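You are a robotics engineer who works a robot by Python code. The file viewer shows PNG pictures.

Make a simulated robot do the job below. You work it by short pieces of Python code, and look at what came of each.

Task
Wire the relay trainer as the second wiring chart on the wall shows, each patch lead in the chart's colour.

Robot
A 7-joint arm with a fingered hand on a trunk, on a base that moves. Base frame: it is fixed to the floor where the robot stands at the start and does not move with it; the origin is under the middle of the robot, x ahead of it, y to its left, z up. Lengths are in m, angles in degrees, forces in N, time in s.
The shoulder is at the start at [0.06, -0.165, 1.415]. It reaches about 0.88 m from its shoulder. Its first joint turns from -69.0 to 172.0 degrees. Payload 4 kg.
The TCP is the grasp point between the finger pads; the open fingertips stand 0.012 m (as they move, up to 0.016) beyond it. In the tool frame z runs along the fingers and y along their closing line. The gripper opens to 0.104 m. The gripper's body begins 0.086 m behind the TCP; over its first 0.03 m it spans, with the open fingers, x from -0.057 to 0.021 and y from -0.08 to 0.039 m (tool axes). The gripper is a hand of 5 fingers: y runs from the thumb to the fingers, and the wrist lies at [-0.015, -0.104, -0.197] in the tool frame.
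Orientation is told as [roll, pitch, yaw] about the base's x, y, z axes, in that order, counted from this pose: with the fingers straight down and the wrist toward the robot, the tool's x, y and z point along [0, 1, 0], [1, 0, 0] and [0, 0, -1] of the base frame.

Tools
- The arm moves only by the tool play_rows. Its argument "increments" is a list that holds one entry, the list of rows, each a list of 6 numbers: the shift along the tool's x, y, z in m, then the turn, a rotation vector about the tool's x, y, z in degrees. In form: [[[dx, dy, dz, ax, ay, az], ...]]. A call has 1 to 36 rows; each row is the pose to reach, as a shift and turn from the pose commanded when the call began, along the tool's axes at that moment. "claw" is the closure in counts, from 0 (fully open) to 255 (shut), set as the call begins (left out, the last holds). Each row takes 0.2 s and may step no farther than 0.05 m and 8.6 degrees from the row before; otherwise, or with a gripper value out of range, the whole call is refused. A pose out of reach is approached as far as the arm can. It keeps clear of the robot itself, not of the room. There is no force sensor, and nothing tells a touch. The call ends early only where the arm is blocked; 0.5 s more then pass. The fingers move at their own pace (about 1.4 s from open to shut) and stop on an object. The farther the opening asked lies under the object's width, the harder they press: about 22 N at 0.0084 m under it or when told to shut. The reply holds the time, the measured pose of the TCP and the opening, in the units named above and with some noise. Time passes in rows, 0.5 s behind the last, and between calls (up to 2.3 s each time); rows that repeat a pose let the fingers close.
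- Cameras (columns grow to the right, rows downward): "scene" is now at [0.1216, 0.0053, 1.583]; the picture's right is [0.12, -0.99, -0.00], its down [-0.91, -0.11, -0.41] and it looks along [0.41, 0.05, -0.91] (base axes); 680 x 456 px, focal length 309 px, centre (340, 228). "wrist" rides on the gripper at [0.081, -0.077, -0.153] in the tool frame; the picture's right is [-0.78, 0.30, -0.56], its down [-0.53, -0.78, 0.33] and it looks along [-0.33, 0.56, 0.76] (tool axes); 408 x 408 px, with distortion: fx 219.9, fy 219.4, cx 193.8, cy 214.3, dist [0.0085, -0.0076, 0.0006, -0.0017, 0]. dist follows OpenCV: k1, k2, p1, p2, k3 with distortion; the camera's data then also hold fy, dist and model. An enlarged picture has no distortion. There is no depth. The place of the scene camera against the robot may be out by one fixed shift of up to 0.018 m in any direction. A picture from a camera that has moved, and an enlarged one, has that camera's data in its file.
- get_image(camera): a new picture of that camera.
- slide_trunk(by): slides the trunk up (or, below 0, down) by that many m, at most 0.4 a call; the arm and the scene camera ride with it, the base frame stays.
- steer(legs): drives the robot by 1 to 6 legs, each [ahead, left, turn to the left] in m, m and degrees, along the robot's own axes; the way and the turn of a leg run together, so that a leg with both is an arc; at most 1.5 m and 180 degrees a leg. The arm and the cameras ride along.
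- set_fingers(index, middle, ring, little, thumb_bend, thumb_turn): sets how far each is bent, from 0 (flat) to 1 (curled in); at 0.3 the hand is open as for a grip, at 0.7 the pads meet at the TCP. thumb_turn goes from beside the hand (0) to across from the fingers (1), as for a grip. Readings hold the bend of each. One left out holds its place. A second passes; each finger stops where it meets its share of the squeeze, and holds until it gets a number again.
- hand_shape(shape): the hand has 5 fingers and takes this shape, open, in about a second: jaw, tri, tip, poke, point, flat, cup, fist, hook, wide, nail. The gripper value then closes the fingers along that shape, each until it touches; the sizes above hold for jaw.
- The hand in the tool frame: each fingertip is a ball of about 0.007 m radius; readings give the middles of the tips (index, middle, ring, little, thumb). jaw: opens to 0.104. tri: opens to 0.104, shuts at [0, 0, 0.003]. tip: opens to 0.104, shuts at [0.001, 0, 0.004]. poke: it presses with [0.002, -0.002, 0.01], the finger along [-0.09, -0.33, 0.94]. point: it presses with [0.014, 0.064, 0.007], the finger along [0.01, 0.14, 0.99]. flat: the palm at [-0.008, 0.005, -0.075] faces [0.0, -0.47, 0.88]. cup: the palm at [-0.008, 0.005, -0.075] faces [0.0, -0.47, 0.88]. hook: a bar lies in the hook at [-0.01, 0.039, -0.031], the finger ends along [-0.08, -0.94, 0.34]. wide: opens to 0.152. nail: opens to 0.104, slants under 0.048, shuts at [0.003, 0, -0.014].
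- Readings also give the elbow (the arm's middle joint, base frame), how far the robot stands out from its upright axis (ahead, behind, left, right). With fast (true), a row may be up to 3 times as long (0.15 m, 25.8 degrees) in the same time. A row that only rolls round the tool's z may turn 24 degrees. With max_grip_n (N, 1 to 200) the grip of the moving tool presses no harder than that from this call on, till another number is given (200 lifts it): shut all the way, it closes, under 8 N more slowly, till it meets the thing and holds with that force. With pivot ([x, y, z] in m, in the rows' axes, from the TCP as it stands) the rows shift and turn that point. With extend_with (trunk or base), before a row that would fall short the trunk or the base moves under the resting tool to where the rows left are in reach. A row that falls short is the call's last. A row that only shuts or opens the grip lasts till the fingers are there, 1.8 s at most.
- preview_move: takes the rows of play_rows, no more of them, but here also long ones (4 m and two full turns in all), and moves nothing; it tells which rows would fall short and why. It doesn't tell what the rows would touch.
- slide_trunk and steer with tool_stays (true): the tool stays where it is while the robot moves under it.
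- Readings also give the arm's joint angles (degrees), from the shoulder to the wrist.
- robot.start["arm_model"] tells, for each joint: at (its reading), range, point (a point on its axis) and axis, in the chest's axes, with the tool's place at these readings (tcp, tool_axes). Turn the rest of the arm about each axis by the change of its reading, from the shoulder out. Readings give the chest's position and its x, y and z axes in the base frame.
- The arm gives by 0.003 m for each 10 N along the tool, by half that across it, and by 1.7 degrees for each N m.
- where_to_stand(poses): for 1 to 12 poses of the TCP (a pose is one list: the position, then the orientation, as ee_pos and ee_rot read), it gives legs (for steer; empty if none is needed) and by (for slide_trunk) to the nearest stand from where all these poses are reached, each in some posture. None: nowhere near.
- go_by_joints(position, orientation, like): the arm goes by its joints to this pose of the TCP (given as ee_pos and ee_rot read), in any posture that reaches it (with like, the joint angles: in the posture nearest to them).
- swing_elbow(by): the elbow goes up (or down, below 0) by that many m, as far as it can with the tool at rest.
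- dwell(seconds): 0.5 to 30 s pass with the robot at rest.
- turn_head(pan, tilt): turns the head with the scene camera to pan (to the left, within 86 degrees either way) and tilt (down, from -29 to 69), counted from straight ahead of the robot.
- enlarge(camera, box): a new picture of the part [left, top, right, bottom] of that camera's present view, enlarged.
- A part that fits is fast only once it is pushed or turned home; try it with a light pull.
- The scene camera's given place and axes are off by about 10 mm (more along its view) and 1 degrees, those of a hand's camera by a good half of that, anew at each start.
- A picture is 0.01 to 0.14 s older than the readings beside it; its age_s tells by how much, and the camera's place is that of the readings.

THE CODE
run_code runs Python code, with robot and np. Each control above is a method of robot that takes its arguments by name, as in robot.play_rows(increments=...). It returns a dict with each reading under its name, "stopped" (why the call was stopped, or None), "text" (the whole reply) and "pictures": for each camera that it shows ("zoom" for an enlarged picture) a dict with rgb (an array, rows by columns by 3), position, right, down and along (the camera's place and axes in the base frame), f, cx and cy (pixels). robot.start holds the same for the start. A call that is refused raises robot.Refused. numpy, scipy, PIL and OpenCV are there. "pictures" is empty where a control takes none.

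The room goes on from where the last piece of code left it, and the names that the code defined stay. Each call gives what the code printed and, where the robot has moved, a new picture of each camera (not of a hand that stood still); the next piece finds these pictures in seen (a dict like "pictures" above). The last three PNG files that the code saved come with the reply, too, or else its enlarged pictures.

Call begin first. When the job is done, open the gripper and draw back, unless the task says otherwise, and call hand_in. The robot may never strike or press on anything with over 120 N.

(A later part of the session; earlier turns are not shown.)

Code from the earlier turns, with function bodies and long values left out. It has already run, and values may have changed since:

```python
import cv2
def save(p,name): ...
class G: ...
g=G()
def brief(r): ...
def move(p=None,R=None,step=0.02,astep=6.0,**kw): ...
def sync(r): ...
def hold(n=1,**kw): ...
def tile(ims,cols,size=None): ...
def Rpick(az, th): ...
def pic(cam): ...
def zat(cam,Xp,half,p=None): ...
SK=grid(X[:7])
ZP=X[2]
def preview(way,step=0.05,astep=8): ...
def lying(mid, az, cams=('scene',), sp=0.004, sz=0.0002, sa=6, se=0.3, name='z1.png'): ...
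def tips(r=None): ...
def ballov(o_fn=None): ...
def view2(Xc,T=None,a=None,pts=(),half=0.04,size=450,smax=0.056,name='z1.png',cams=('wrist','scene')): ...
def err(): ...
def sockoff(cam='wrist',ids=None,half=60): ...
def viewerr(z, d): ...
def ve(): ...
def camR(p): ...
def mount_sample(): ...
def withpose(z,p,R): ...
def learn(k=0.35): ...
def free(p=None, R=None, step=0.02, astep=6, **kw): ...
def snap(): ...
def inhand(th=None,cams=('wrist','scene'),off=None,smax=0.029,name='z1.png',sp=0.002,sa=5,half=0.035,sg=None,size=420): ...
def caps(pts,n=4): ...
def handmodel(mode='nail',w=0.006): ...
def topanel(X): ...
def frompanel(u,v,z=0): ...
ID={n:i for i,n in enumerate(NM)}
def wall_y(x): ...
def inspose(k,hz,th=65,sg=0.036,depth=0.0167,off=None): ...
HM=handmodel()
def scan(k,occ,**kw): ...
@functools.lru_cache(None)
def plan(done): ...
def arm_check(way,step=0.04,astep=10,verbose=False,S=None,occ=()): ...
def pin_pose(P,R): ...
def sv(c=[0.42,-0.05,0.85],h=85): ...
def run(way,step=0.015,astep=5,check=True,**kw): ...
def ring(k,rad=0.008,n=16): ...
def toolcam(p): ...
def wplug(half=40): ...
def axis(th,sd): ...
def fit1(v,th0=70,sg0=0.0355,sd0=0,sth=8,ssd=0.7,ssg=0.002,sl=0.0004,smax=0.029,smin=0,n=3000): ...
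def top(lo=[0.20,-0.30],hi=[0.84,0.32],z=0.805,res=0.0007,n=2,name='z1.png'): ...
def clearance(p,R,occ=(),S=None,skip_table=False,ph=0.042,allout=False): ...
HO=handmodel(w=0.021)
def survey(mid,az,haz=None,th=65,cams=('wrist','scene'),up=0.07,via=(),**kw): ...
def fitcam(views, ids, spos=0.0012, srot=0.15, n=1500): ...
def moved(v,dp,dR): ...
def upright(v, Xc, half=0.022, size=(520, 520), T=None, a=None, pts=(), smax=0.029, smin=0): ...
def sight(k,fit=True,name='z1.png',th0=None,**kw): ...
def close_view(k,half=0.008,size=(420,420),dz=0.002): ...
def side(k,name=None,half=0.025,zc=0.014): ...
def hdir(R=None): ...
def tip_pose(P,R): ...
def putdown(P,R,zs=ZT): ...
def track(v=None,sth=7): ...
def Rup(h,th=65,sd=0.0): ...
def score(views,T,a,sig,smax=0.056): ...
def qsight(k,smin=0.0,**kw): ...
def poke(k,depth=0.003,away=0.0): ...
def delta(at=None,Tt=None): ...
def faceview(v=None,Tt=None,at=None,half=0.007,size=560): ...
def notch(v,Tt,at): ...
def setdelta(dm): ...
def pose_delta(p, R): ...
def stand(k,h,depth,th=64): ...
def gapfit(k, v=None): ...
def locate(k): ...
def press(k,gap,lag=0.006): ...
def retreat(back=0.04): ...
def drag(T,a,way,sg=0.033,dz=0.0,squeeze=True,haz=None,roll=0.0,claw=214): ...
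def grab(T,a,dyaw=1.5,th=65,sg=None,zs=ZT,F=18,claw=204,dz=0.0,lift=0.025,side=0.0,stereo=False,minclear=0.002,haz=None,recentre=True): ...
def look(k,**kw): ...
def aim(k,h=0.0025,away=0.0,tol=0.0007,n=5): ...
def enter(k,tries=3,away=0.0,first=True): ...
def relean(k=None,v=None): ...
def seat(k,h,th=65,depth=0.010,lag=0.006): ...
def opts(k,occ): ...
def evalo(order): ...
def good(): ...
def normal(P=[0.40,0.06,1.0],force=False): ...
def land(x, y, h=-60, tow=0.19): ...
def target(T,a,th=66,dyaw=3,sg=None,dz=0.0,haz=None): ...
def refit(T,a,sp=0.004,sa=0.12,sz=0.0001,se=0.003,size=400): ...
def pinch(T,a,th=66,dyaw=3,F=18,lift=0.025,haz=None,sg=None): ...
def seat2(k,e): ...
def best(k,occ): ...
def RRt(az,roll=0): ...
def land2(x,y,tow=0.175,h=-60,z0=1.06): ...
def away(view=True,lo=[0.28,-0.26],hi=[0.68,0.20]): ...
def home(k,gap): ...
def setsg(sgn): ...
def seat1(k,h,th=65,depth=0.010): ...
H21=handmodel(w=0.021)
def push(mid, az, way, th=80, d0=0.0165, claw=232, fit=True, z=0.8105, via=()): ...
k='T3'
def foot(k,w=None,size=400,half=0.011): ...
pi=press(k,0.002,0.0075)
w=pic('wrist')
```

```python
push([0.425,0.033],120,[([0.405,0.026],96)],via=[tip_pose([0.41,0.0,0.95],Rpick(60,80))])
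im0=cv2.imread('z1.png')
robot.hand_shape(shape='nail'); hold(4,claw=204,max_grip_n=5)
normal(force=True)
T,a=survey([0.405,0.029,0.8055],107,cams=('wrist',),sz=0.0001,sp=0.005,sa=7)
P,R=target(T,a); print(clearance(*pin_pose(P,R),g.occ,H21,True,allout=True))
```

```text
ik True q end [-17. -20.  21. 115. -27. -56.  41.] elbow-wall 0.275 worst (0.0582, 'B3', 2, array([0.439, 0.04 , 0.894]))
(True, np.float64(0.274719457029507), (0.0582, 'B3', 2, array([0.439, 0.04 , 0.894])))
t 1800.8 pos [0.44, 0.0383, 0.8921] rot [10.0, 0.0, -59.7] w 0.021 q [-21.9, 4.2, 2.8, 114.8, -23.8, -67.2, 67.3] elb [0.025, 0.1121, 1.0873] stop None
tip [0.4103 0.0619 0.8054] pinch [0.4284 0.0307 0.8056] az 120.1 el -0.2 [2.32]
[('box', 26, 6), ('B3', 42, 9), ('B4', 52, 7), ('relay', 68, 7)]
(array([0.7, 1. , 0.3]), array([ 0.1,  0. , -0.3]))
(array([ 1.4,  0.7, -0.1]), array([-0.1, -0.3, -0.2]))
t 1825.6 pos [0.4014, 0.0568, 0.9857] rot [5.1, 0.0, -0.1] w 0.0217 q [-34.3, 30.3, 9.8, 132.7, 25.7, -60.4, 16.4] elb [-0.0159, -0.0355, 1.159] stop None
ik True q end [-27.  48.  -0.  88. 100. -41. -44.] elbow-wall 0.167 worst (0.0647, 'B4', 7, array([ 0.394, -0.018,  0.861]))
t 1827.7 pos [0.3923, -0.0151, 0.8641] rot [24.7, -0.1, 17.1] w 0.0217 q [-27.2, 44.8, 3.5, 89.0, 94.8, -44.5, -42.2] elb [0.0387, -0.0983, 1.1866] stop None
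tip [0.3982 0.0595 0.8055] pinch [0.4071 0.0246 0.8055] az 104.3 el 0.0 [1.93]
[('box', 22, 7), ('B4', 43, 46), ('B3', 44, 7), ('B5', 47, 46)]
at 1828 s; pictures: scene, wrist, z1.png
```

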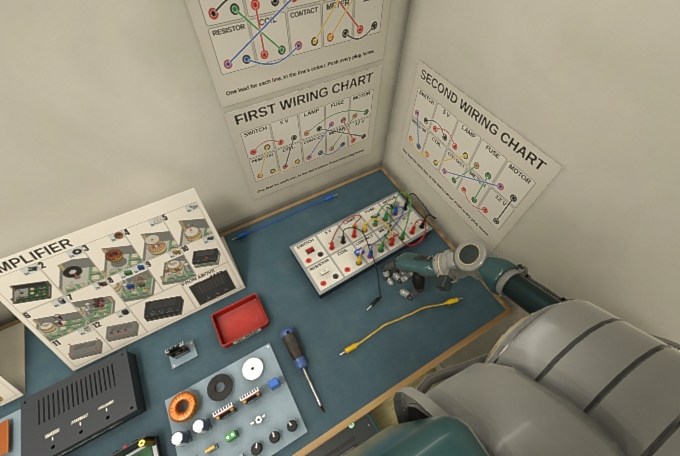

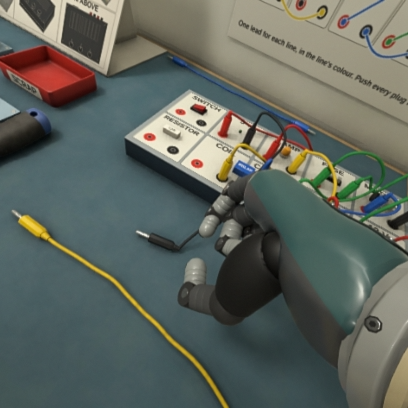

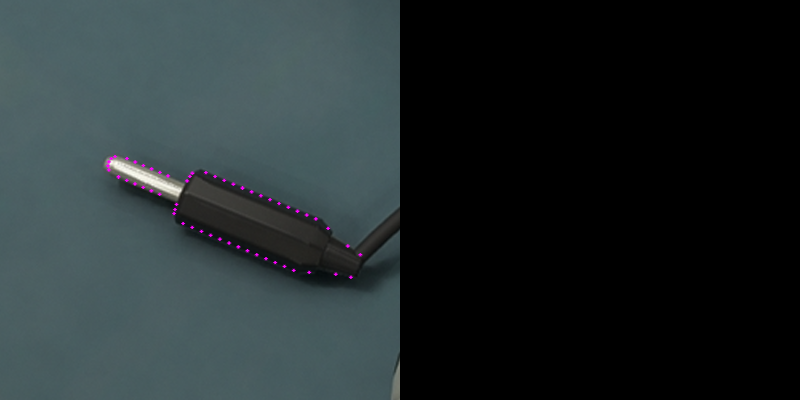

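```python
grab(T,a,th=67,dyaw=3,sg=0.0375); print(good())
```

```text
clear [('box', 22, 7), ('B3', 43, 7), ('B4', 43, 46), ('B5', 47, 46)]
recentre [ 1.7 -0.6  0. ] az 109.5 [2.16]
down (array([-1. , -2. , -0.4]), array([ 0.3,  0.1, -0.1]))
shut (array([-0.8, -2.1, -0.6]), array([0.3, 0.1, 0.1])) 0.0064
width 0.0049 [0.004, 0.008, -0.0141] [0.0026, -0.0129, -0.0149]
theta 66.3 side -6.7 sg 0.0381 dy 0.0007 score 3.05 tip [ 0.0363 -0.0049  0.0039]
hold: width 0.0049 tips gap 0.0209 lean seen 1.0567443691443175 model 1.5
True
at 1838 s; pictures: scene, wrist, z1.png
```

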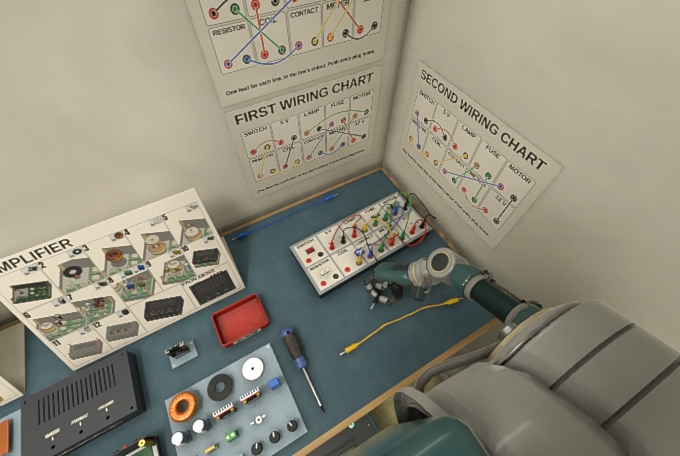

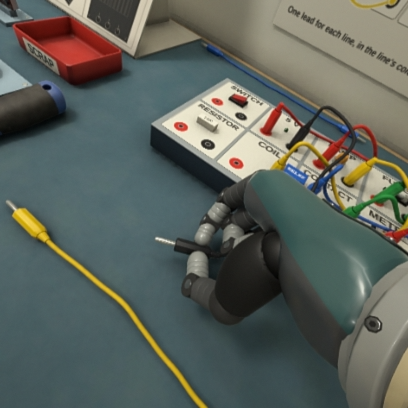

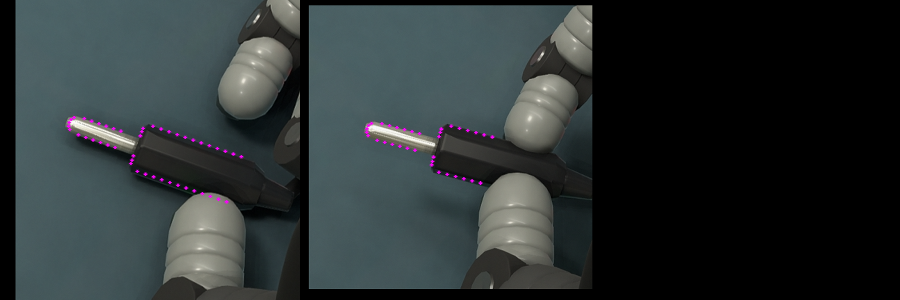

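```python
k='T1'; h=-55; S=SK[ID[k]]; R=Rup(h,66,g.sd*0.7); ims=[]
for hh in (-45,-55,-65):
    print(hh,clearance(*pin_pose(S+[0,0,0.028],Rup(hh,65,g.sd)),g.occ,HM,True,allout=True))
way=[pin_pose([0.42,0.02,0.88],Rpick(102,78)),pin_pose([0.445,0.01,0.955],Rpick(90,115)),pin_pose([0.49,0.005,0.99],R)]
print(arm_check(way,occ=g.occ))
r=run(way,0.011,4); track()
way=[pin_pose([0.58,-0.02,1.02],R),pin_pose([0.67,0.01,1.0],R),pin_pose([0.695,0.075,0.955],R)]
print(arm_check(way,occ=g.occ))
r=run(way,0.01,4); track(); sv([0.62,0.03,0.87],55)
way=[pin_pose([0.645,0.11,0.935],R),pin_pose(S+[0,0,0.088],R)]
print(arm_check(way,occ=g.occ))
r=run(way,0.008,4); brief(r); track(); sv([0.62,0.03,0.87],55)
r=run([pin_pose(S+[0,0,0.06],R)],0.006); brief(r); track(); ims.append(side(k,half=0.035,zc=0.02))
save(tile(ims,3,(450,450)),'z1.png')
```

```text
-45 [('switch', 12, 1), ('T2', 16, 13), ('box', 18, 12), ('res', 21, 18)]
-55 [('switch', 11, 1), ('res', 18, 18), ('box', 18, 12), ('T2', 19, 12)]
-65 [('switch', 11, 1), ('res', 15, 17), ('driver', 17, 75), ('box', 18, 12)]
ik True q end [-28.  30. -10. 116. -54. -35.  11.] elbow-wall 0.191 worst (0.0445, 'box', 6, array([0.415, 0.023, 0.841]))
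(True, np.float64(0.1908319540514688), (0.0445, 'box', 6, array([0.415, 0.023, 0.841])))
theta 69.9 side -6.4 sg 0.0381 dy 0.0004 score 4.34 tip [ 0.0372 -0.005   0.0017]
ik True q end [ 10.  15. -21.  80. -51. -32.   4.] elbow-wall 0.233 worst (0.0774, 'res', 75, array([0.704, 0.064, 0.952]))
(True, np.float64(0.2329836727451421), (0.0774, 'res', 75, array([0.704, 0.064, 0.952])))
theta 71.4 side -6.4 sg 0.0381 dy 0.0003 score 3.72 tip [ 0.0376 -0.0051  0.0008]
ik True q end [ -7.  14. -20.  92. -66. -34.  13.] elbow-wall 0.351 worst (0.0457, 'T2', 12, array([0.598, 0.088, 0.919]))
(True, np.float64(0.3505393904174594), (0.0457, 'T2', 12, array([0.598, 0.088, 0.919])))
t 1856.6 pos [0.596, 0.0886, 0.9192] rot [-65.9, -4.4, 35.2] w 0.0048 q [-6.8, 14.0, -20.6, 91.6, -65.1, -34.5, 12.2] elb [0.1094, 0.0624, 1.0799] stop None
theta 73.7 side -6.7 sg 0.0378 dy 0.0002 score 3.48 tip [ 0.0378 -0.0055 -0.0008]
t 1858.7 pos [0.598, 0.0885, 0.89] rot [-65.9, -4.5, 35.2] w 0.0048 q [-5.7, 12.6, -20.6, 85.2, -72.8, -32.5, 20.5] elb [0.1197, 0.0727, 1.0782] stop None
theta 71.9 side -6.4 sg 0.0381 dy 0.0003 score 3.27 tip [ 0.0377 -0.0051  0.0005]
at 1859 s; pictures: scene, wrist, z1.png
```

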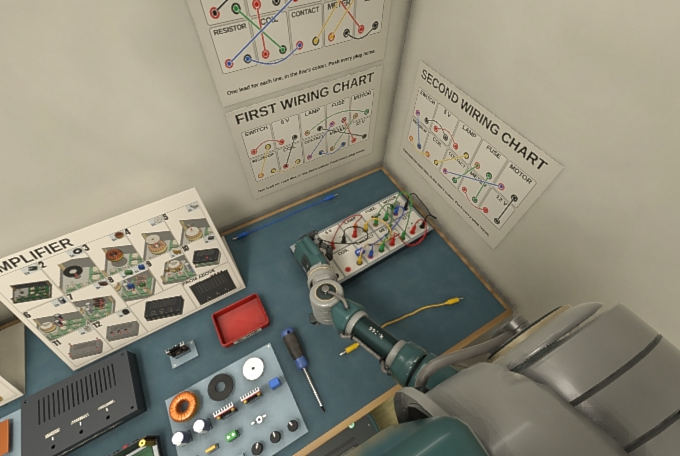

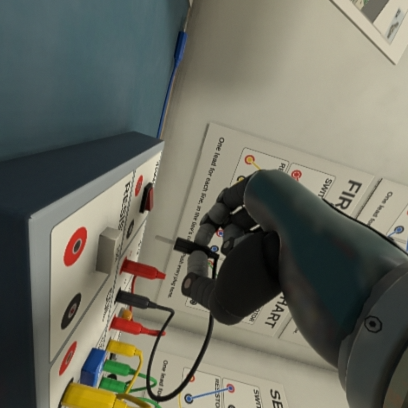

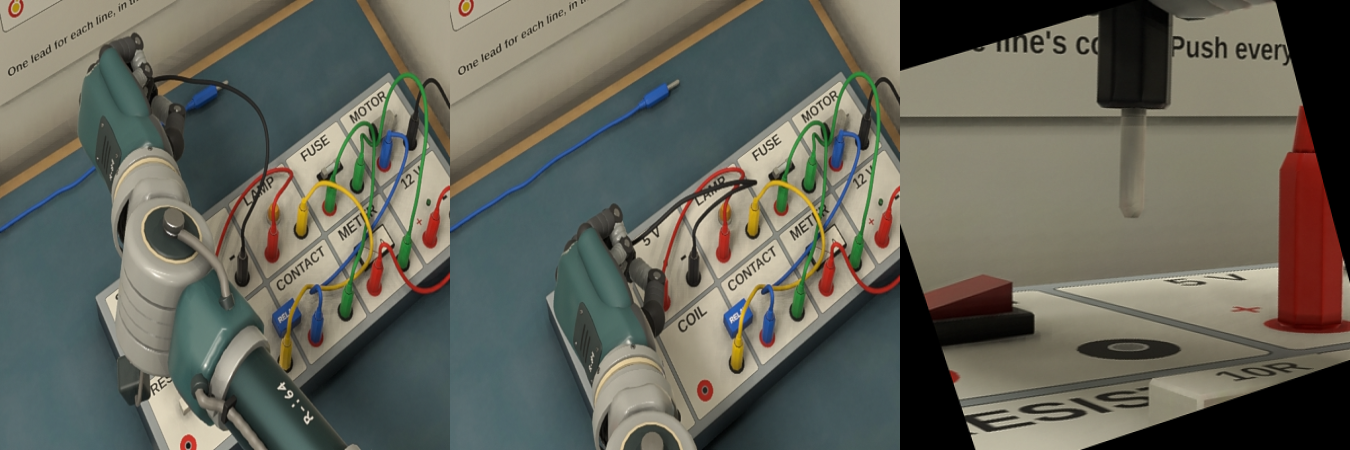

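```python
h=-61; R=Rup(h,66,g.sd*0.7)
r=run([pin_pose(S+[0,0,0.06],R)],0.006,3); track()
ok=enter(k,3); print(ok); save(tile(g.ims,3,(400,400)),'z1.png')
```

```text
theta 71.4 side -6.0 sg 0.0381 dy 0.0003 score 3.24 tip [ 0.0377 -0.0049  0.0008]
  T1 tip: away -0.2 right -0.2 up 21.2 | th 71.6 sg 38.1 | tilt away -5.6 right -1.1 | lag -0.6 |  3.19
     lean: model 6.1 seen 8.8 -> th 74.1 sd -7.3 away -2.0
  T1 tip: away 0.9 right -0.6 up 8.3 | th 73.7 sg 38.1 | tilt away -7.8 right -1.1 | lag -0.4 |  3.29
     lean: model 8.4 seen 1.1 -> th 67.1 sd -4.0 away 5.7
  T1 tip: away -0.7 right -0.0 up 2.1 | th 67.7 sg 38.5 | tilt away -1.1 right -1.4 | lag -0.5 |  3.38
     lean: model 1.4 seen 1.8 -> th 67.9 sd -4.1 away -0.9
  T1 tip: away 0.1 right 0.8 up 1.9 | th 67.4 sg 38.5 | tilt away -0.8 right -1.2 | lag -0.9 |  3.50
     lean: model 1.2 seen 1.7 -> th 67.8 sd -4.2 away -0.1
  T1 tip: away 0.2 right 0.2 up 2.8 | th 67.8 sg 38.4 | tilt away -1.3 right -1.3 | lag -0.5 |  3.33
     lean: model 1.7 seen 1.2 -> th 67.4 sd -4.0 away 0.5
  T1 tip: away -1.3 right 0.0 up -2.0 | th 69.4 sg 38.2 | tilt away -2.7 right -2.0 | lag -0.2 |  4.05
IN
     lean: model 3.1 seen 0.8 -> th 67.2 sd -3.1 away 0.3
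True
at 1867 s; pictures: scene, wrist, z1.png
```

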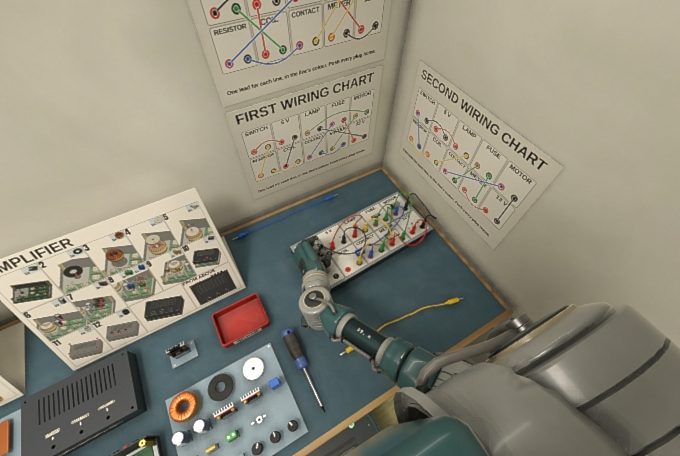

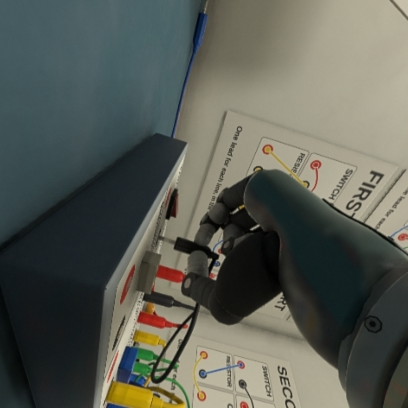

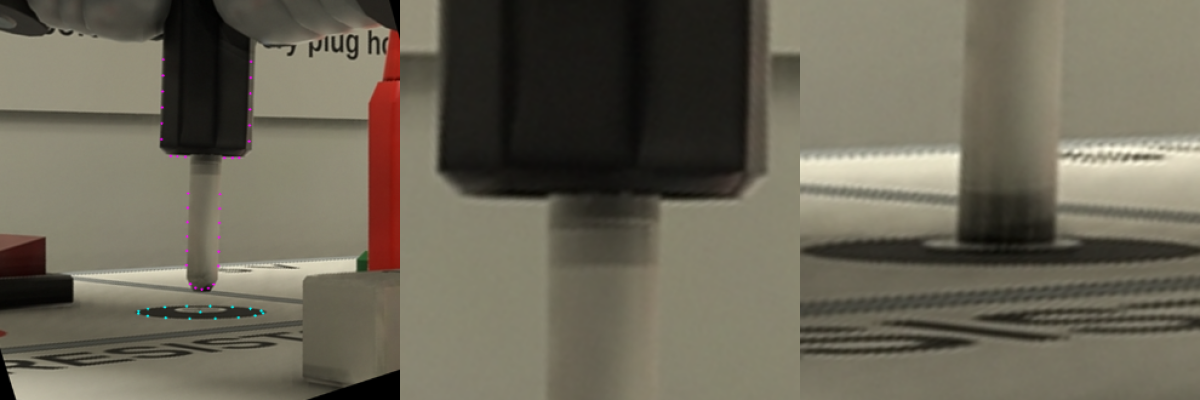

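```python
ims,e=seat1(k,h,64,0.009); brief(g.r); save(tile(ims,2),'z1.png')
```

```text
clear [('switch', 16, 1), ('res', 23, 17), ('T2', 24, 12), ('box', 24, 12)]
  T1 tip: away 1.8 right -0.1 up -3.7 | th 61.5 sg 37.9 | tilt away 2.4 right 0.5 | lag 0.2 |  4.24
  err [-0.8 -0.2  0.8]
t 1869.4 pos [0.5935, 0.0903, 0.8596] rot [-64.1, -3.4, 28.7] w 0.0039 q [-1.6, 11.8, -25.6, 77.5, -73.2, -40.9, 27.0] elb [0.1434, 0.0774, 1.0759] stop None
at 1869 s; pictures: scene, wrist, z1.png
```

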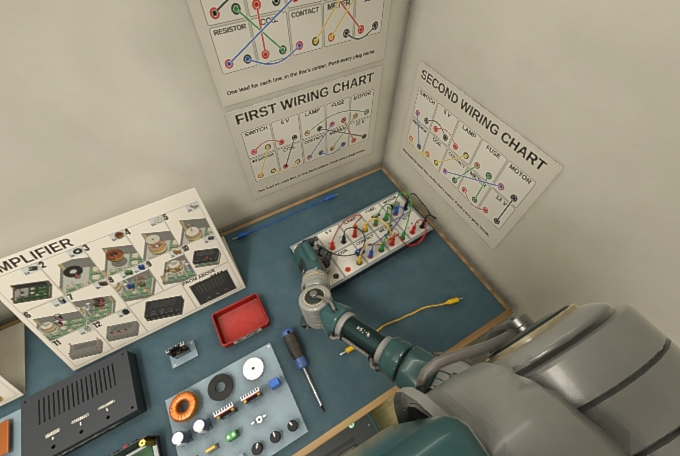

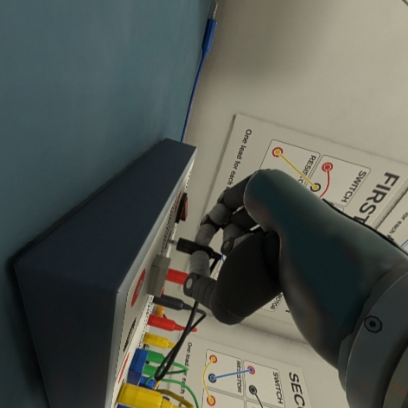

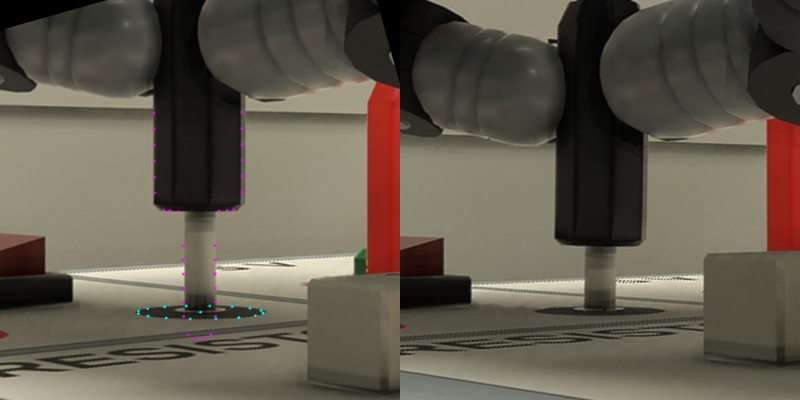

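```python
def home(k,gap,lag=0.007):
    pi=press(k,gap,lag); g.occ.append(k)
    free(g.p-hdir()*0.003+[0,0,0.008],step=0.008); pi.append(foot(k))
    save(tile(pi,5,(280,280)),'z1.png')
im=seat2(k,e); save(im,'z2.png'); home(k,0.0081)
```

```text
press start offset [-0.1  0.   0.8]
  pressed (array([ 2.4, -0.6,  8.6]), array([ 0. , -0.7, -0.2]))
at 1885 s; pictures: scene, wrist, z2.png, z1.png
```

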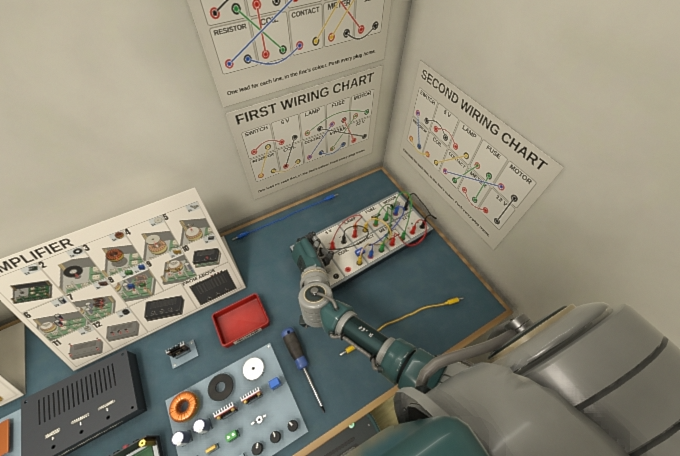

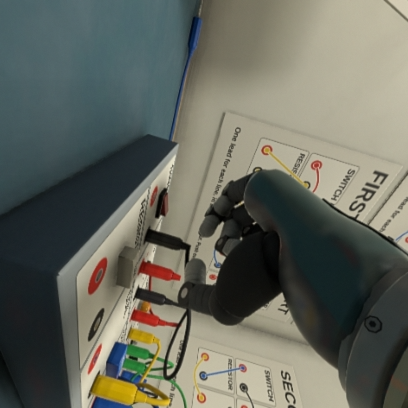

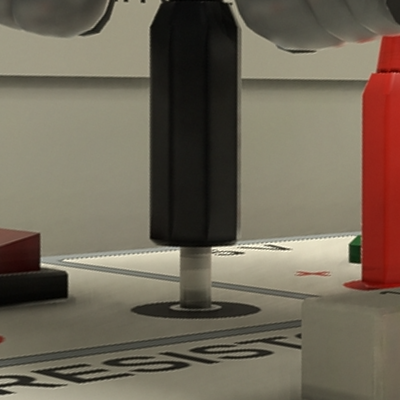

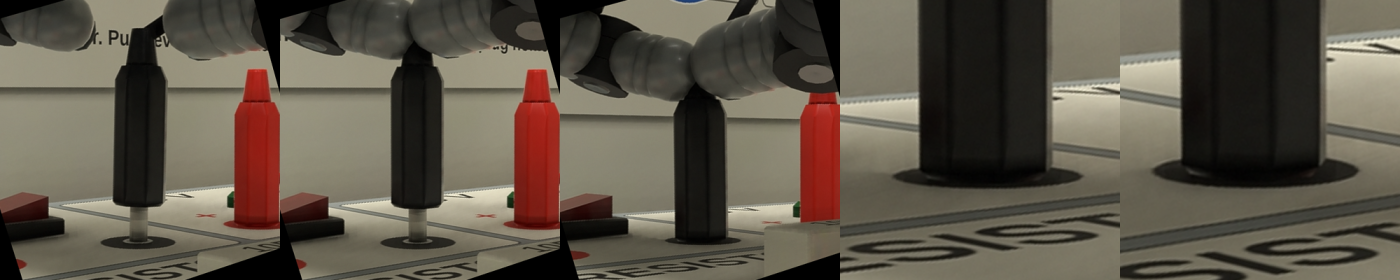

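```python
free(g.p-hdir()*0.012+[0,0,0.014],step=0.008); away(lo=[0.28,-0.26],hi=[0.84,0.34])
for seq in (['B2','B0','B1','T0'],['B1','T0','B2','B0']):
    occ=list(g.occ); print(seq)
    for s_ in seq:
        print('   ',s_,[tuple(float(x) for x in o) for o in opts(s_,occ)[:5]]); occ.append(s_)
```

```text
t 1893.7 pos [0.4304, -0.0329, 0.9874] rot [-10.1, -0.2, 0.4] w 0.0207 q [-30.9, 37.3, 12.3, 126.9, 20.3, -61.5, 13.1] elb [0.0095, -0.0671, 1.1685] stop None
t 1896.3 pos [0.3403, -0.1086, 0.9662] rot [14.9, 0.0, 0.0] w 0.0207 q [-51.7, 38.8, 36.1, 109.8, 80.4, -46.0, -22.1] elb [-0.0614, -0.0814, 1.2363] stop None
['B2', 'B0', 'B1', 'T0']
    B2 [(0.0, -55.0, 16.0, 99.0, 26.0), (0.1, -70.0, 17.0, 99.0, 29.0), (0.1, -65.0, 17.0, 99.0, 28.0), (0.1, -60.0, 17.0, 99.0, 27.0), (0.1, -50.0, 16.0, 99.0, 24.0)]
    B0 [(0.0, -55.0, 17.0, 99.0, 61.0), (0.1, -50.0, 17.0, 99.0, 58.0), (0.1, -45.0, 17.0, 99.0, 55.0), (0.1, -40.0, 17.0, 99.0, 52.0), (0.2, -35.0, 17.0, 99.0, 49.0)]
    B1 [(0.1, -70.0, 10.0, 23.0, 4.0), (0.3, -65.0, 10.0, 25.0, 1.0), (0.7, -75.0, 8.0, 20.0, 1.0), (1.2, -60.0, 9.0, 28.0, -2.0), (4.1, -55.0, 6.0, 29.0, -4.0)]
    T0 [(0.0, -55.0, 12.0, 61.0, 10.0), (0.1, -50.0, 11.0, 53.0, 8.0), (0.1, -45.0, 10.0, 44.0, 5.0), (0.2, -75.0, 9.0, 79.0, 24.0), (0.3, -40.0, 10.0, 34.0, 2.0)]
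['B1', 'T0', 'B2', 'B0']
    B1 [(0.0, -55.0, 11.0, 99.0, 54.0), (0.1, -70.0, 10.0, 99.0, 46.0), (0.1, -65.0, 10.0, 99.0, 49.0), (0.1, -60.0, 10.0, 99.0, 52.0), (0.1, -50.0, 11.0, 99.0, 56.0)]
    T0 [(0.0, -55.0, 13.0, 94.0, 26.0), (0.1, -50.0, 14.0, 92.0, 24.0), (0.1, -45.0, 15.0, 90.0, 23.0), (0.1, -40.0, 16.0, 86.0, 21.0), (0.2, -75.0, 9.0, 90.0, 30.0)]
    B2 [(0.1, -70.0, 14.0, 23.0, 4.0), (0.3, -65.0, 12.0, 25.0, 1.0), (0.5, -75.0, 14.0, 20.0, 1.0), (1.2, -60.0, 9.0, 28.0, -2.0), (1.5, -80.0, 14.0, 17.0, -2.0)]
    B0 [(0.0, -55.0, 17.0, 99.0, 26.0), (0.1, -50.0, 17.0, 99.0, 24.0), (0.1, -45.0, 17.0, 99.0, 23.0), (0.1, -40.0, 17.0, 99.0, 21.0), (0.2, -35.0, 16.0, 99.0, 19.0)]
at 1896 s; pictures: scene, wrist, z1.png
```

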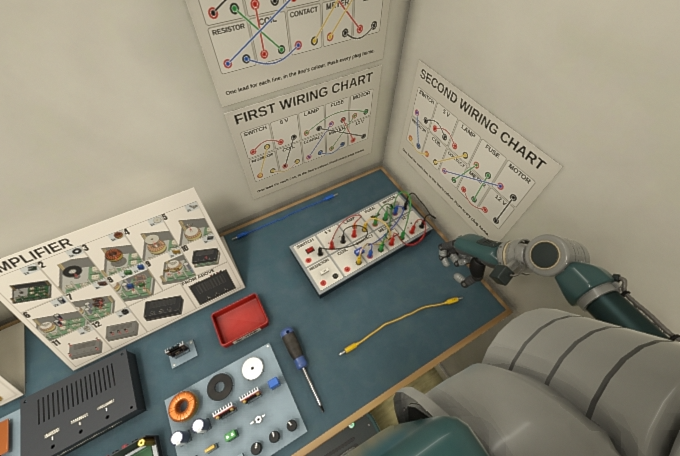

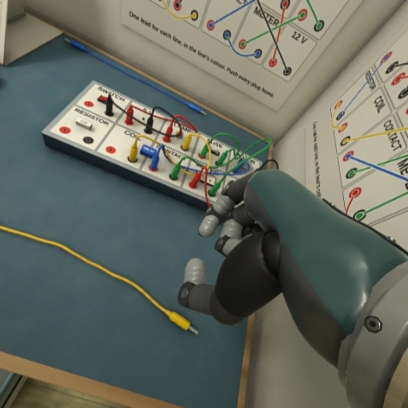

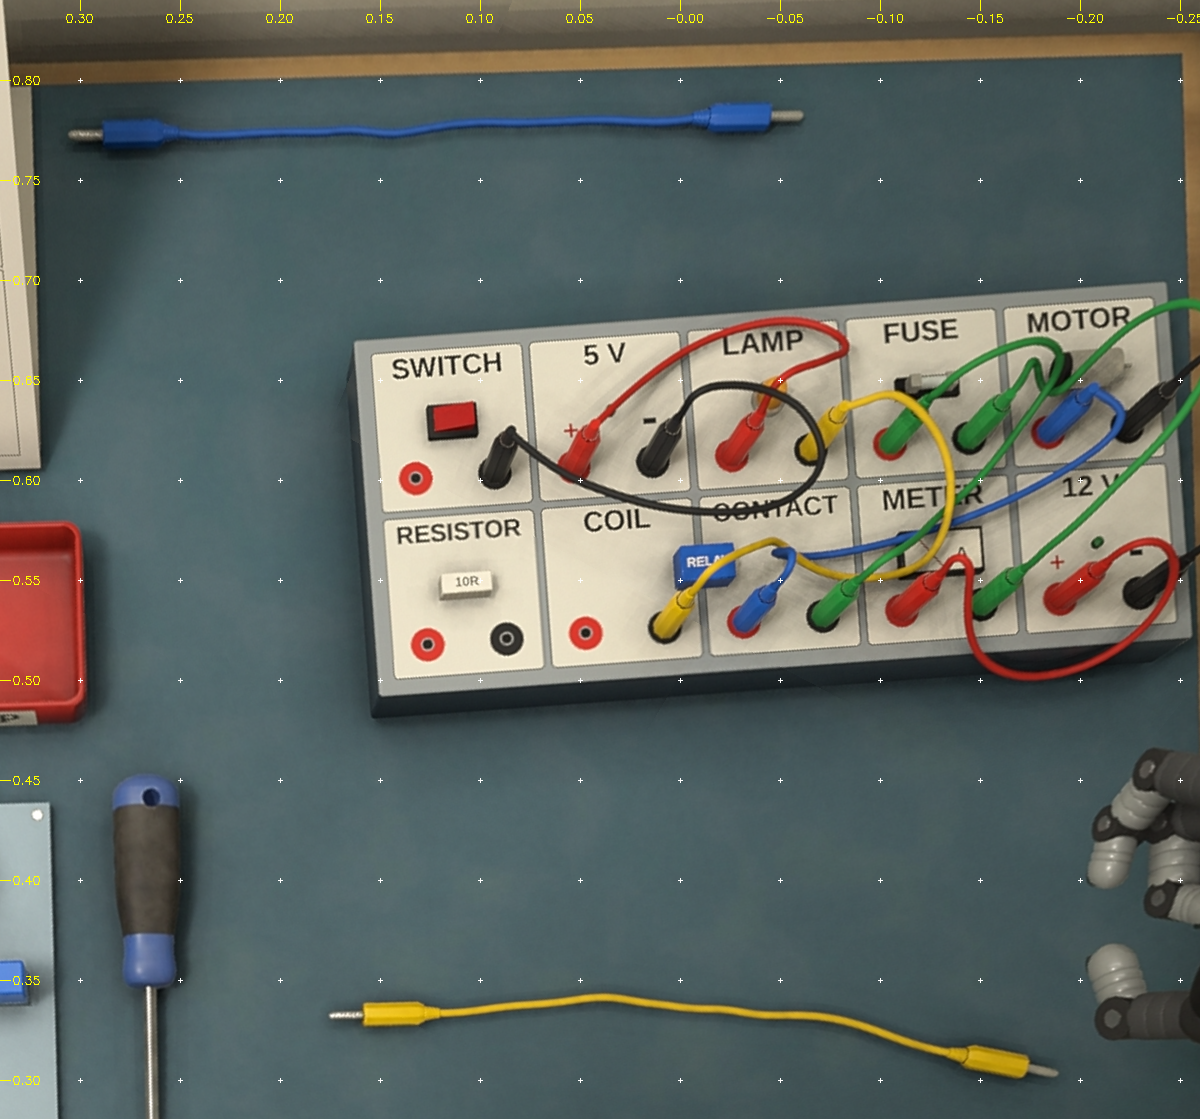

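```python
r=run([pin_pose([0.50,0.14,1.07],Rpick(90,75))],0.02); brief(r)
r=robot.slide_trunk(by=-0.10); sync(r); r=hold(2); sync(r); brief(r); print(r['chest position'])
way=[pin_pose([0.64,0.21,0.95],Rpick(90,72)),pin_pose([0.715,0.235,0.89],Rpick(90,72))]
print(arm_check(way,S=HO,occ=g.occ)); r=run(way,0.02); brief(r)
T,a=lying([0.7735,0.274,0.8055],90,('wrist',),sz=0.0001,sp=0.003,sa=3)
r=robot.hand_shape(shape='point'); print(r['fingertips'],r['bend'])
```

```text
t 1900.7 pos [0.501, 0.1416, 1.054] rot [15.0, 0.1, 0.0] w 0.0207 q [-5.0, 32.6, -6.2, 129.4, 30.0, -75.9, 31.3] elb [0.1291, -0.0424, 1.1188] stop None
t 1903.0 pos [0.5005, 0.1423, 0.9532] rot [14.9, 0.1, 0.0] w 0.0207 q [-5.2, 32.5, -6.0, 129.5, 30.0, -75.9, 31.2] elb [0.1222, -0.0426, 1.0181] stop None
[0.0732, 0.2992, 1.3099]
ik True q end [ 28.  13. -22.  78.  24. -59.  24.] elbow-wall 0.258 worst (0.0368, 'back', 7, array([0.715, 0.237, 0.875]))
(True, np.float64(0.25832422161121477), (0.0368, 'back', 7, array([0.715, 0.237, 0.875])))
t 1906.5 pos [0.7174, 0.2379, 0.8759] rot [17.9, -0.1, 0.1] w 0.0207 q [28.0, 12.3, -21.9, 77.6, 23.6, -59.2, 23.6] elb [0.3032, 0.0741, 1.0253] stop None
tip [0.7736 0.3057 0.8055] pinch [0.7744 0.2697 0.8055] az 91.3 el 0.0 [2.77]
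[[0.0138, 0.0639, -0.0011], [-0.0094, -0.0071, -0.0526], [-0.0258, -0.0111, -0.0566], [-0.0384, -0.0106, -0.0634], [0.0185, 0.0331, -0.0267]] [0.28, 0.97, 0.96, 0.97, 1.0, 0.6]
at 1908 s; pictures: scene, wrist, z1.png
```

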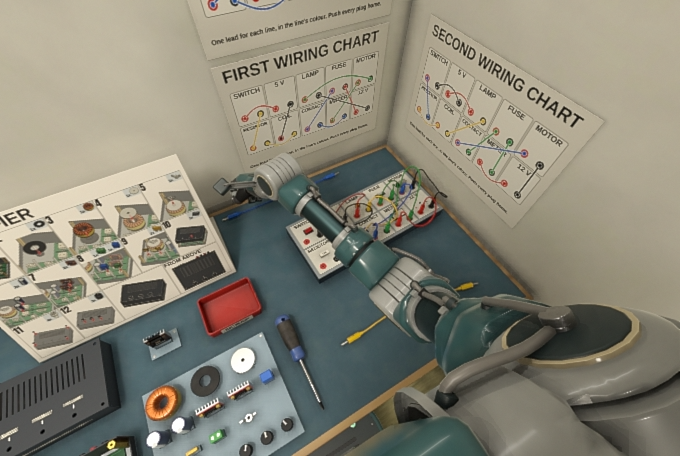

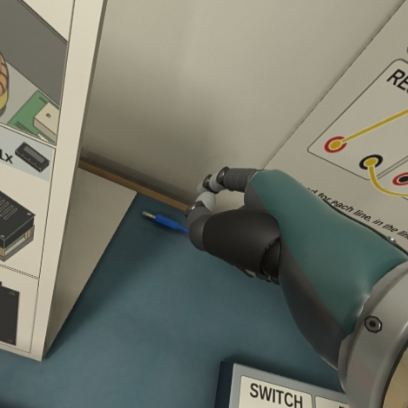

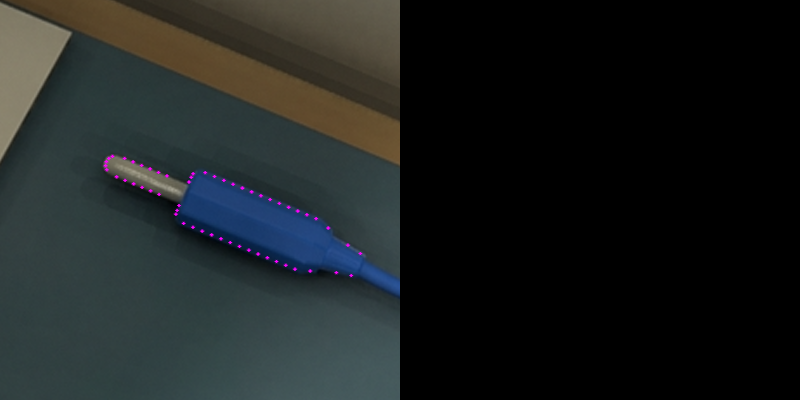

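```python
PI=np.array([0.0138,0.0639,-0.0011])
def fpose(P,R): return (np.array(P,float)-R@PI,R)
R=Rpick(90,76)
# only the camera and the rear of the hand count here; the finger is checked by hand
p,_=fpose([0.7905,0.268,0.809],R)
print(clearance(p,R,g.occ,HO[60:],True,allout=True))
way=[fpose([0.788,0.268,0.87],R),fpose([0.7905,0.268,0.825],R)]
print(preview(way+[fpose([0.7905,0.268,0.809],R)])[:80]); r=run(way,0.012); print(err())
move(*fpose([0.7905,0.268,0.8095],R),step=0.004); hold(1); print(err())
ims=view2([0.775,0.27,0.806],name=None,size=400,half=0.05,cams=('wrist',))
move(*fpose([0.765,0.268,0.8095],R),step=0.004); hold(1); print(err())
ims+=view2([0.755,0.27,0.806],name=None,size=400,half=0.05,cams=('wrist','scene'))
save(tile(ims,3),'z1.png')
```

```text
[('sign', 38, 15), ('back', 48, 1), ('box', 66, 4), ('switch', 90, 5)]
every row is in reach
fingertips at the last pose, as now bent (base frame): [[0
(array([ 0.5, -0.2,  0.8]), array([ 0.2, -0.1,  0. ]))
(array([-0.1, -0.9,  0.3]), array([ 0.1, -0.1,  0. ]))
(array([-0. ,  0.2,  0.9]), array([ 0.3, -0.1, -0.1]))
at 1914 s; pictures: scene, wrist, z1.png
```

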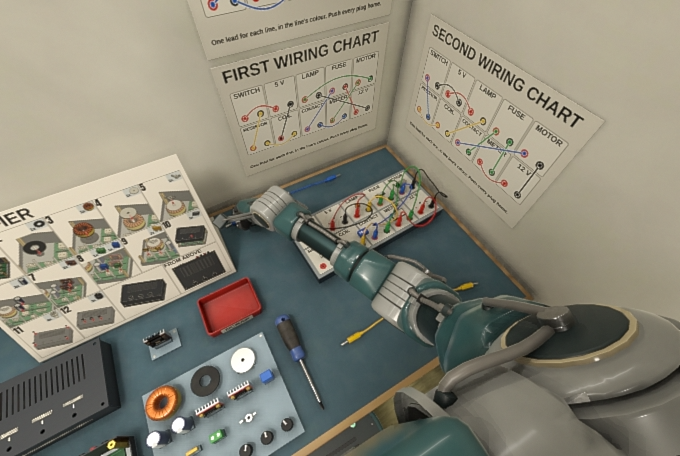

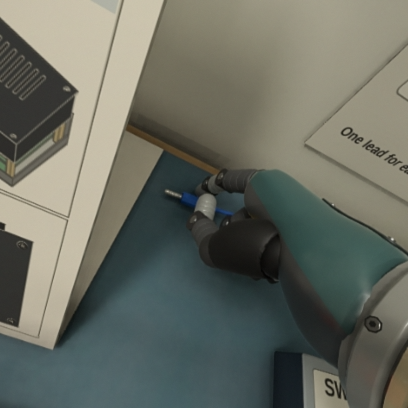

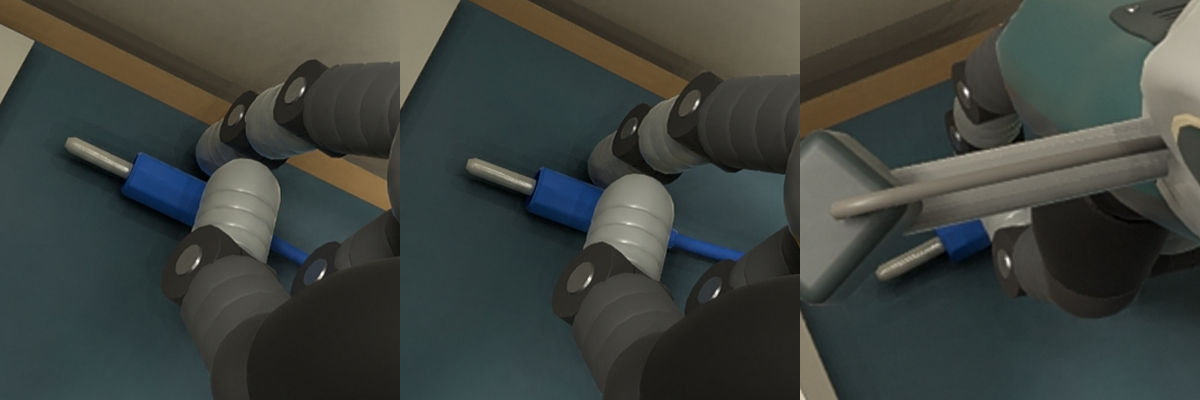

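```python
move(*fpose([0.733,0.262,0.8095],R),step=0.004); hold(1); print(err())
ims=view2([0.72,0.265,0.806],name=None,size=400,half=0.05,cams=('wrist',))
move(g.p+[0.004,0,0.004],step=0.004); free(g.p+[0,-0.01,0.08],step=0.012)
robot.hand_shape(shape='nail'); hold(4,claw=204,max_grip_n=5)
T,a=survey([0.72,0.265,0.8055],103,cams=('wrist',),up=0.075,sz=0.0001,sp=0.005,sa=7)
P,R=target(T,a); print(clearance(*pin_pose(P,R),g.occ,H21,True,allout=True)); print(preview([pin_pose(P,R)])[:100])
save(tile(ims+g.ov,2),'z1.png')
```

```text
(array([ 0.7, -1.1,  0.6]), array([ 0.1, -0. ,  0. ]))
ik True q end [ 32.  22. -29.  71.  54. -53.   5.] elbow-wall 0.301 worst (0.0457, 'back', 7, array([0.706, 0.219, 0.866]))
t 1924.5 pos [0.7053, 0.2168, 0.8648] rot [24.8, -0.3, 13.0] w 0.0215 q [31.1, 21.7, -27.5, 70.7, 53.3, -53.1, 4.5] elb [0.3133, 0.0233, 1.0461] stop None
tip [0.708  0.2951 0.8055] pinch [0.7203 0.2613 0.8055] az 110.0 el 0.0 [3.05]
[('back', 21, 46), ('sign', 37, 7), ('box', 53, 19), ('T1', 61, 69)]
every row is in reach
fingertips at the last pose, as now bent (base frame): [[0.738, 0.269, 0.808],
at 1925 s; pictures: scene, wrist, z1.png
```

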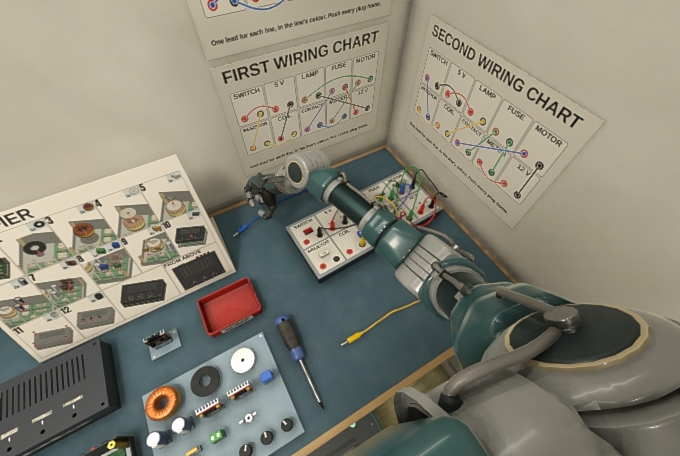

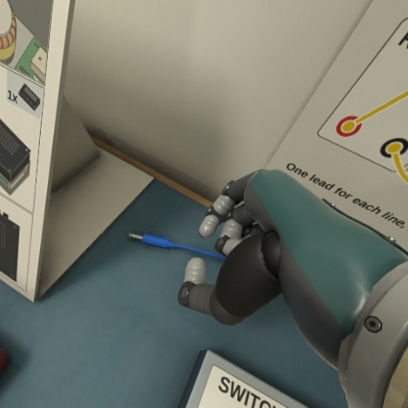

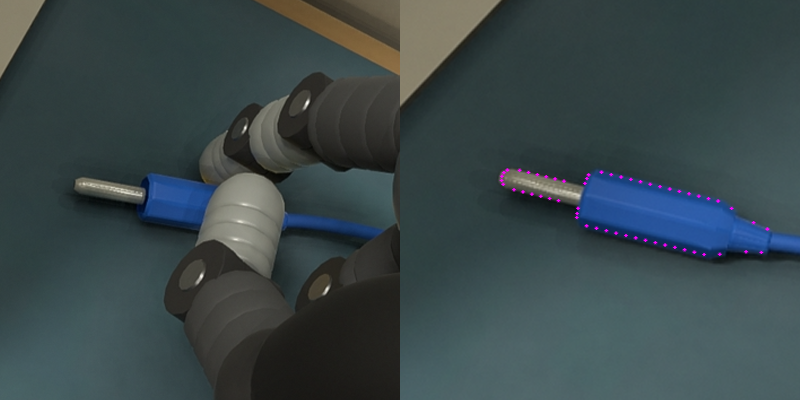

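```python
grab(T,a,th=66,dyaw=3); print(good())
```

```text
clear [('back', 21, 46), ('sign', 37, 7), ('box', 53, 19), ('T1', 61, 69)]
recentre [1.9 0.2 0. ] az 110.8 [3.37]
down (array([-0.3, -0.3,  1.1]), array([-0.2,  0.1, -0.2]))
shut (array([-0.2, -0.5,  1.4]), array([-0.2,  0.1, -0.2])) 0.007
width 0.004 [0.0045, 0.0083, -0.0131] [0.0021, -0.0118, -0.0149]
theta 66.9 side 2.9 sg 0.0349 dy 0.0001 score 3.46 tip [0.0338 0.0007 0.0024]
hold: width 0.004 tips gap 0.0201 lean seen 5.821777100545338 model -1.0
True
at 1936 s; pictures: scene, wrist, z1.png
```

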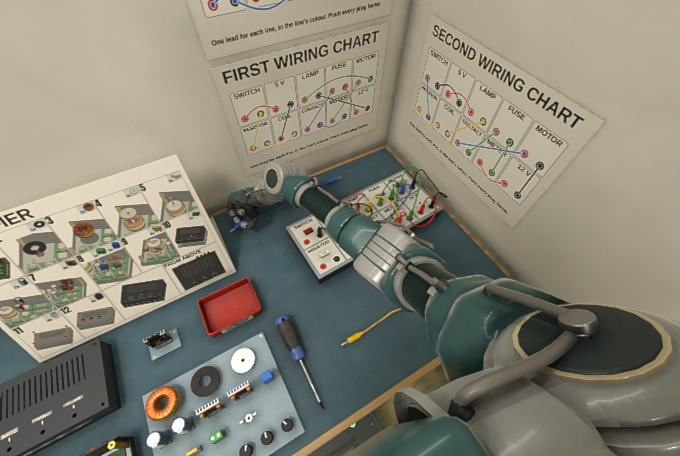

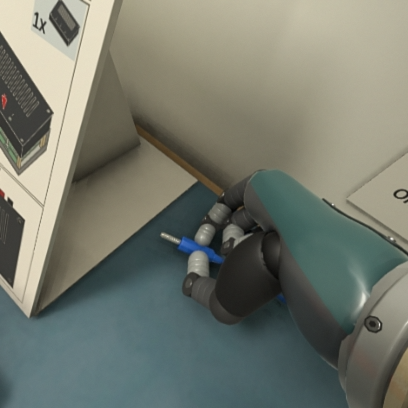

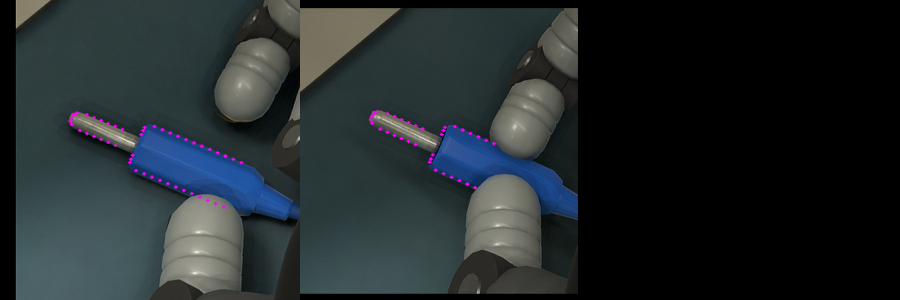

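```python
ims=[]; R=Rup(-60,65,g.sd*0.5)
way=[pin_pose([0.715,0.24,0.89],Rpick(102,72)),pin_pose([0.70,0.20,0.93],Rpick(92,82))]
r=run(way,0.012,4)
r=robot.slide_trunk(by=0.099); sync(r); r=hold(2); sync(r); brief(r); print(r['chest position'])
way=[pin_pose([0.70,0.175,1.08],Rpick(90,108)),pin_pose([0.69,0.19,1.135],Rpick(90,120))]
r=run(way,0.010,4); sv([0.70,0.1,0.88],70)
way=[pin_pose([0.56,0.21,1.135],R),pin_pose([0.43,0.20,1.125],R),pin_pose([0.385,0.18,1.10],R),pin_pose([0.378,0.16,1.088],R)]
print(preview(way)[:100]); r=run(way,0.012,4); brief(r); robot.dwell(seconds=6); track(); sv([0.42,0.12,0.88],70)
save(tile(ims,2,(600,600)),'z1.png')
land2(0.372,0.16)
```

```text
t 1941.6 pos [0.7007, 0.1995, 1.0163] rot [7.9, -0.1, 1.8] w 0.004 q [32.3, 23.5, -32.6, 87.9, 24.6, -67.7, 31.2] elb [0.3169, 0.0145, 1.148] stop None
[0.0758, 0.2994, 1.4078]
every row is in reach
fingertips at the last pose, as now bent (base frame): [[0.386, 0.164, 1.086],
t 1954.9 pos [0.3857, 0.1492, 1.0847] rot [-65.2, 1.5, 30.2] w 0.004 q [2.0, 38.8, -73.1, 140.2, -58.7, -103.6, 5.5] elb [0.1474, -0.0619, 1.1339] stop None
theta 67.2 side 2.8 sg 0.0352 dy 0.0002 score 4.10 tip [0.0342 0.0007 0.0023]
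t 1969.1 pos [0.3791, -0.0271, 0.9059] rot [-65.2, 1.5, 30.2] w 0.004 q [-8.2, 59.3, -66.6, 109.3, -59.0, -76.6, 50.7] elb [0.1138, -0.1449, 1.2206] stop None
theta 68.8 side 2.4 sg 0.0352 dy 0.0001 score 4.15 tip [0.0345 0.0003 0.0014]
at 1969 s; pictures: scene, wrist, z1.png, z2.png
```

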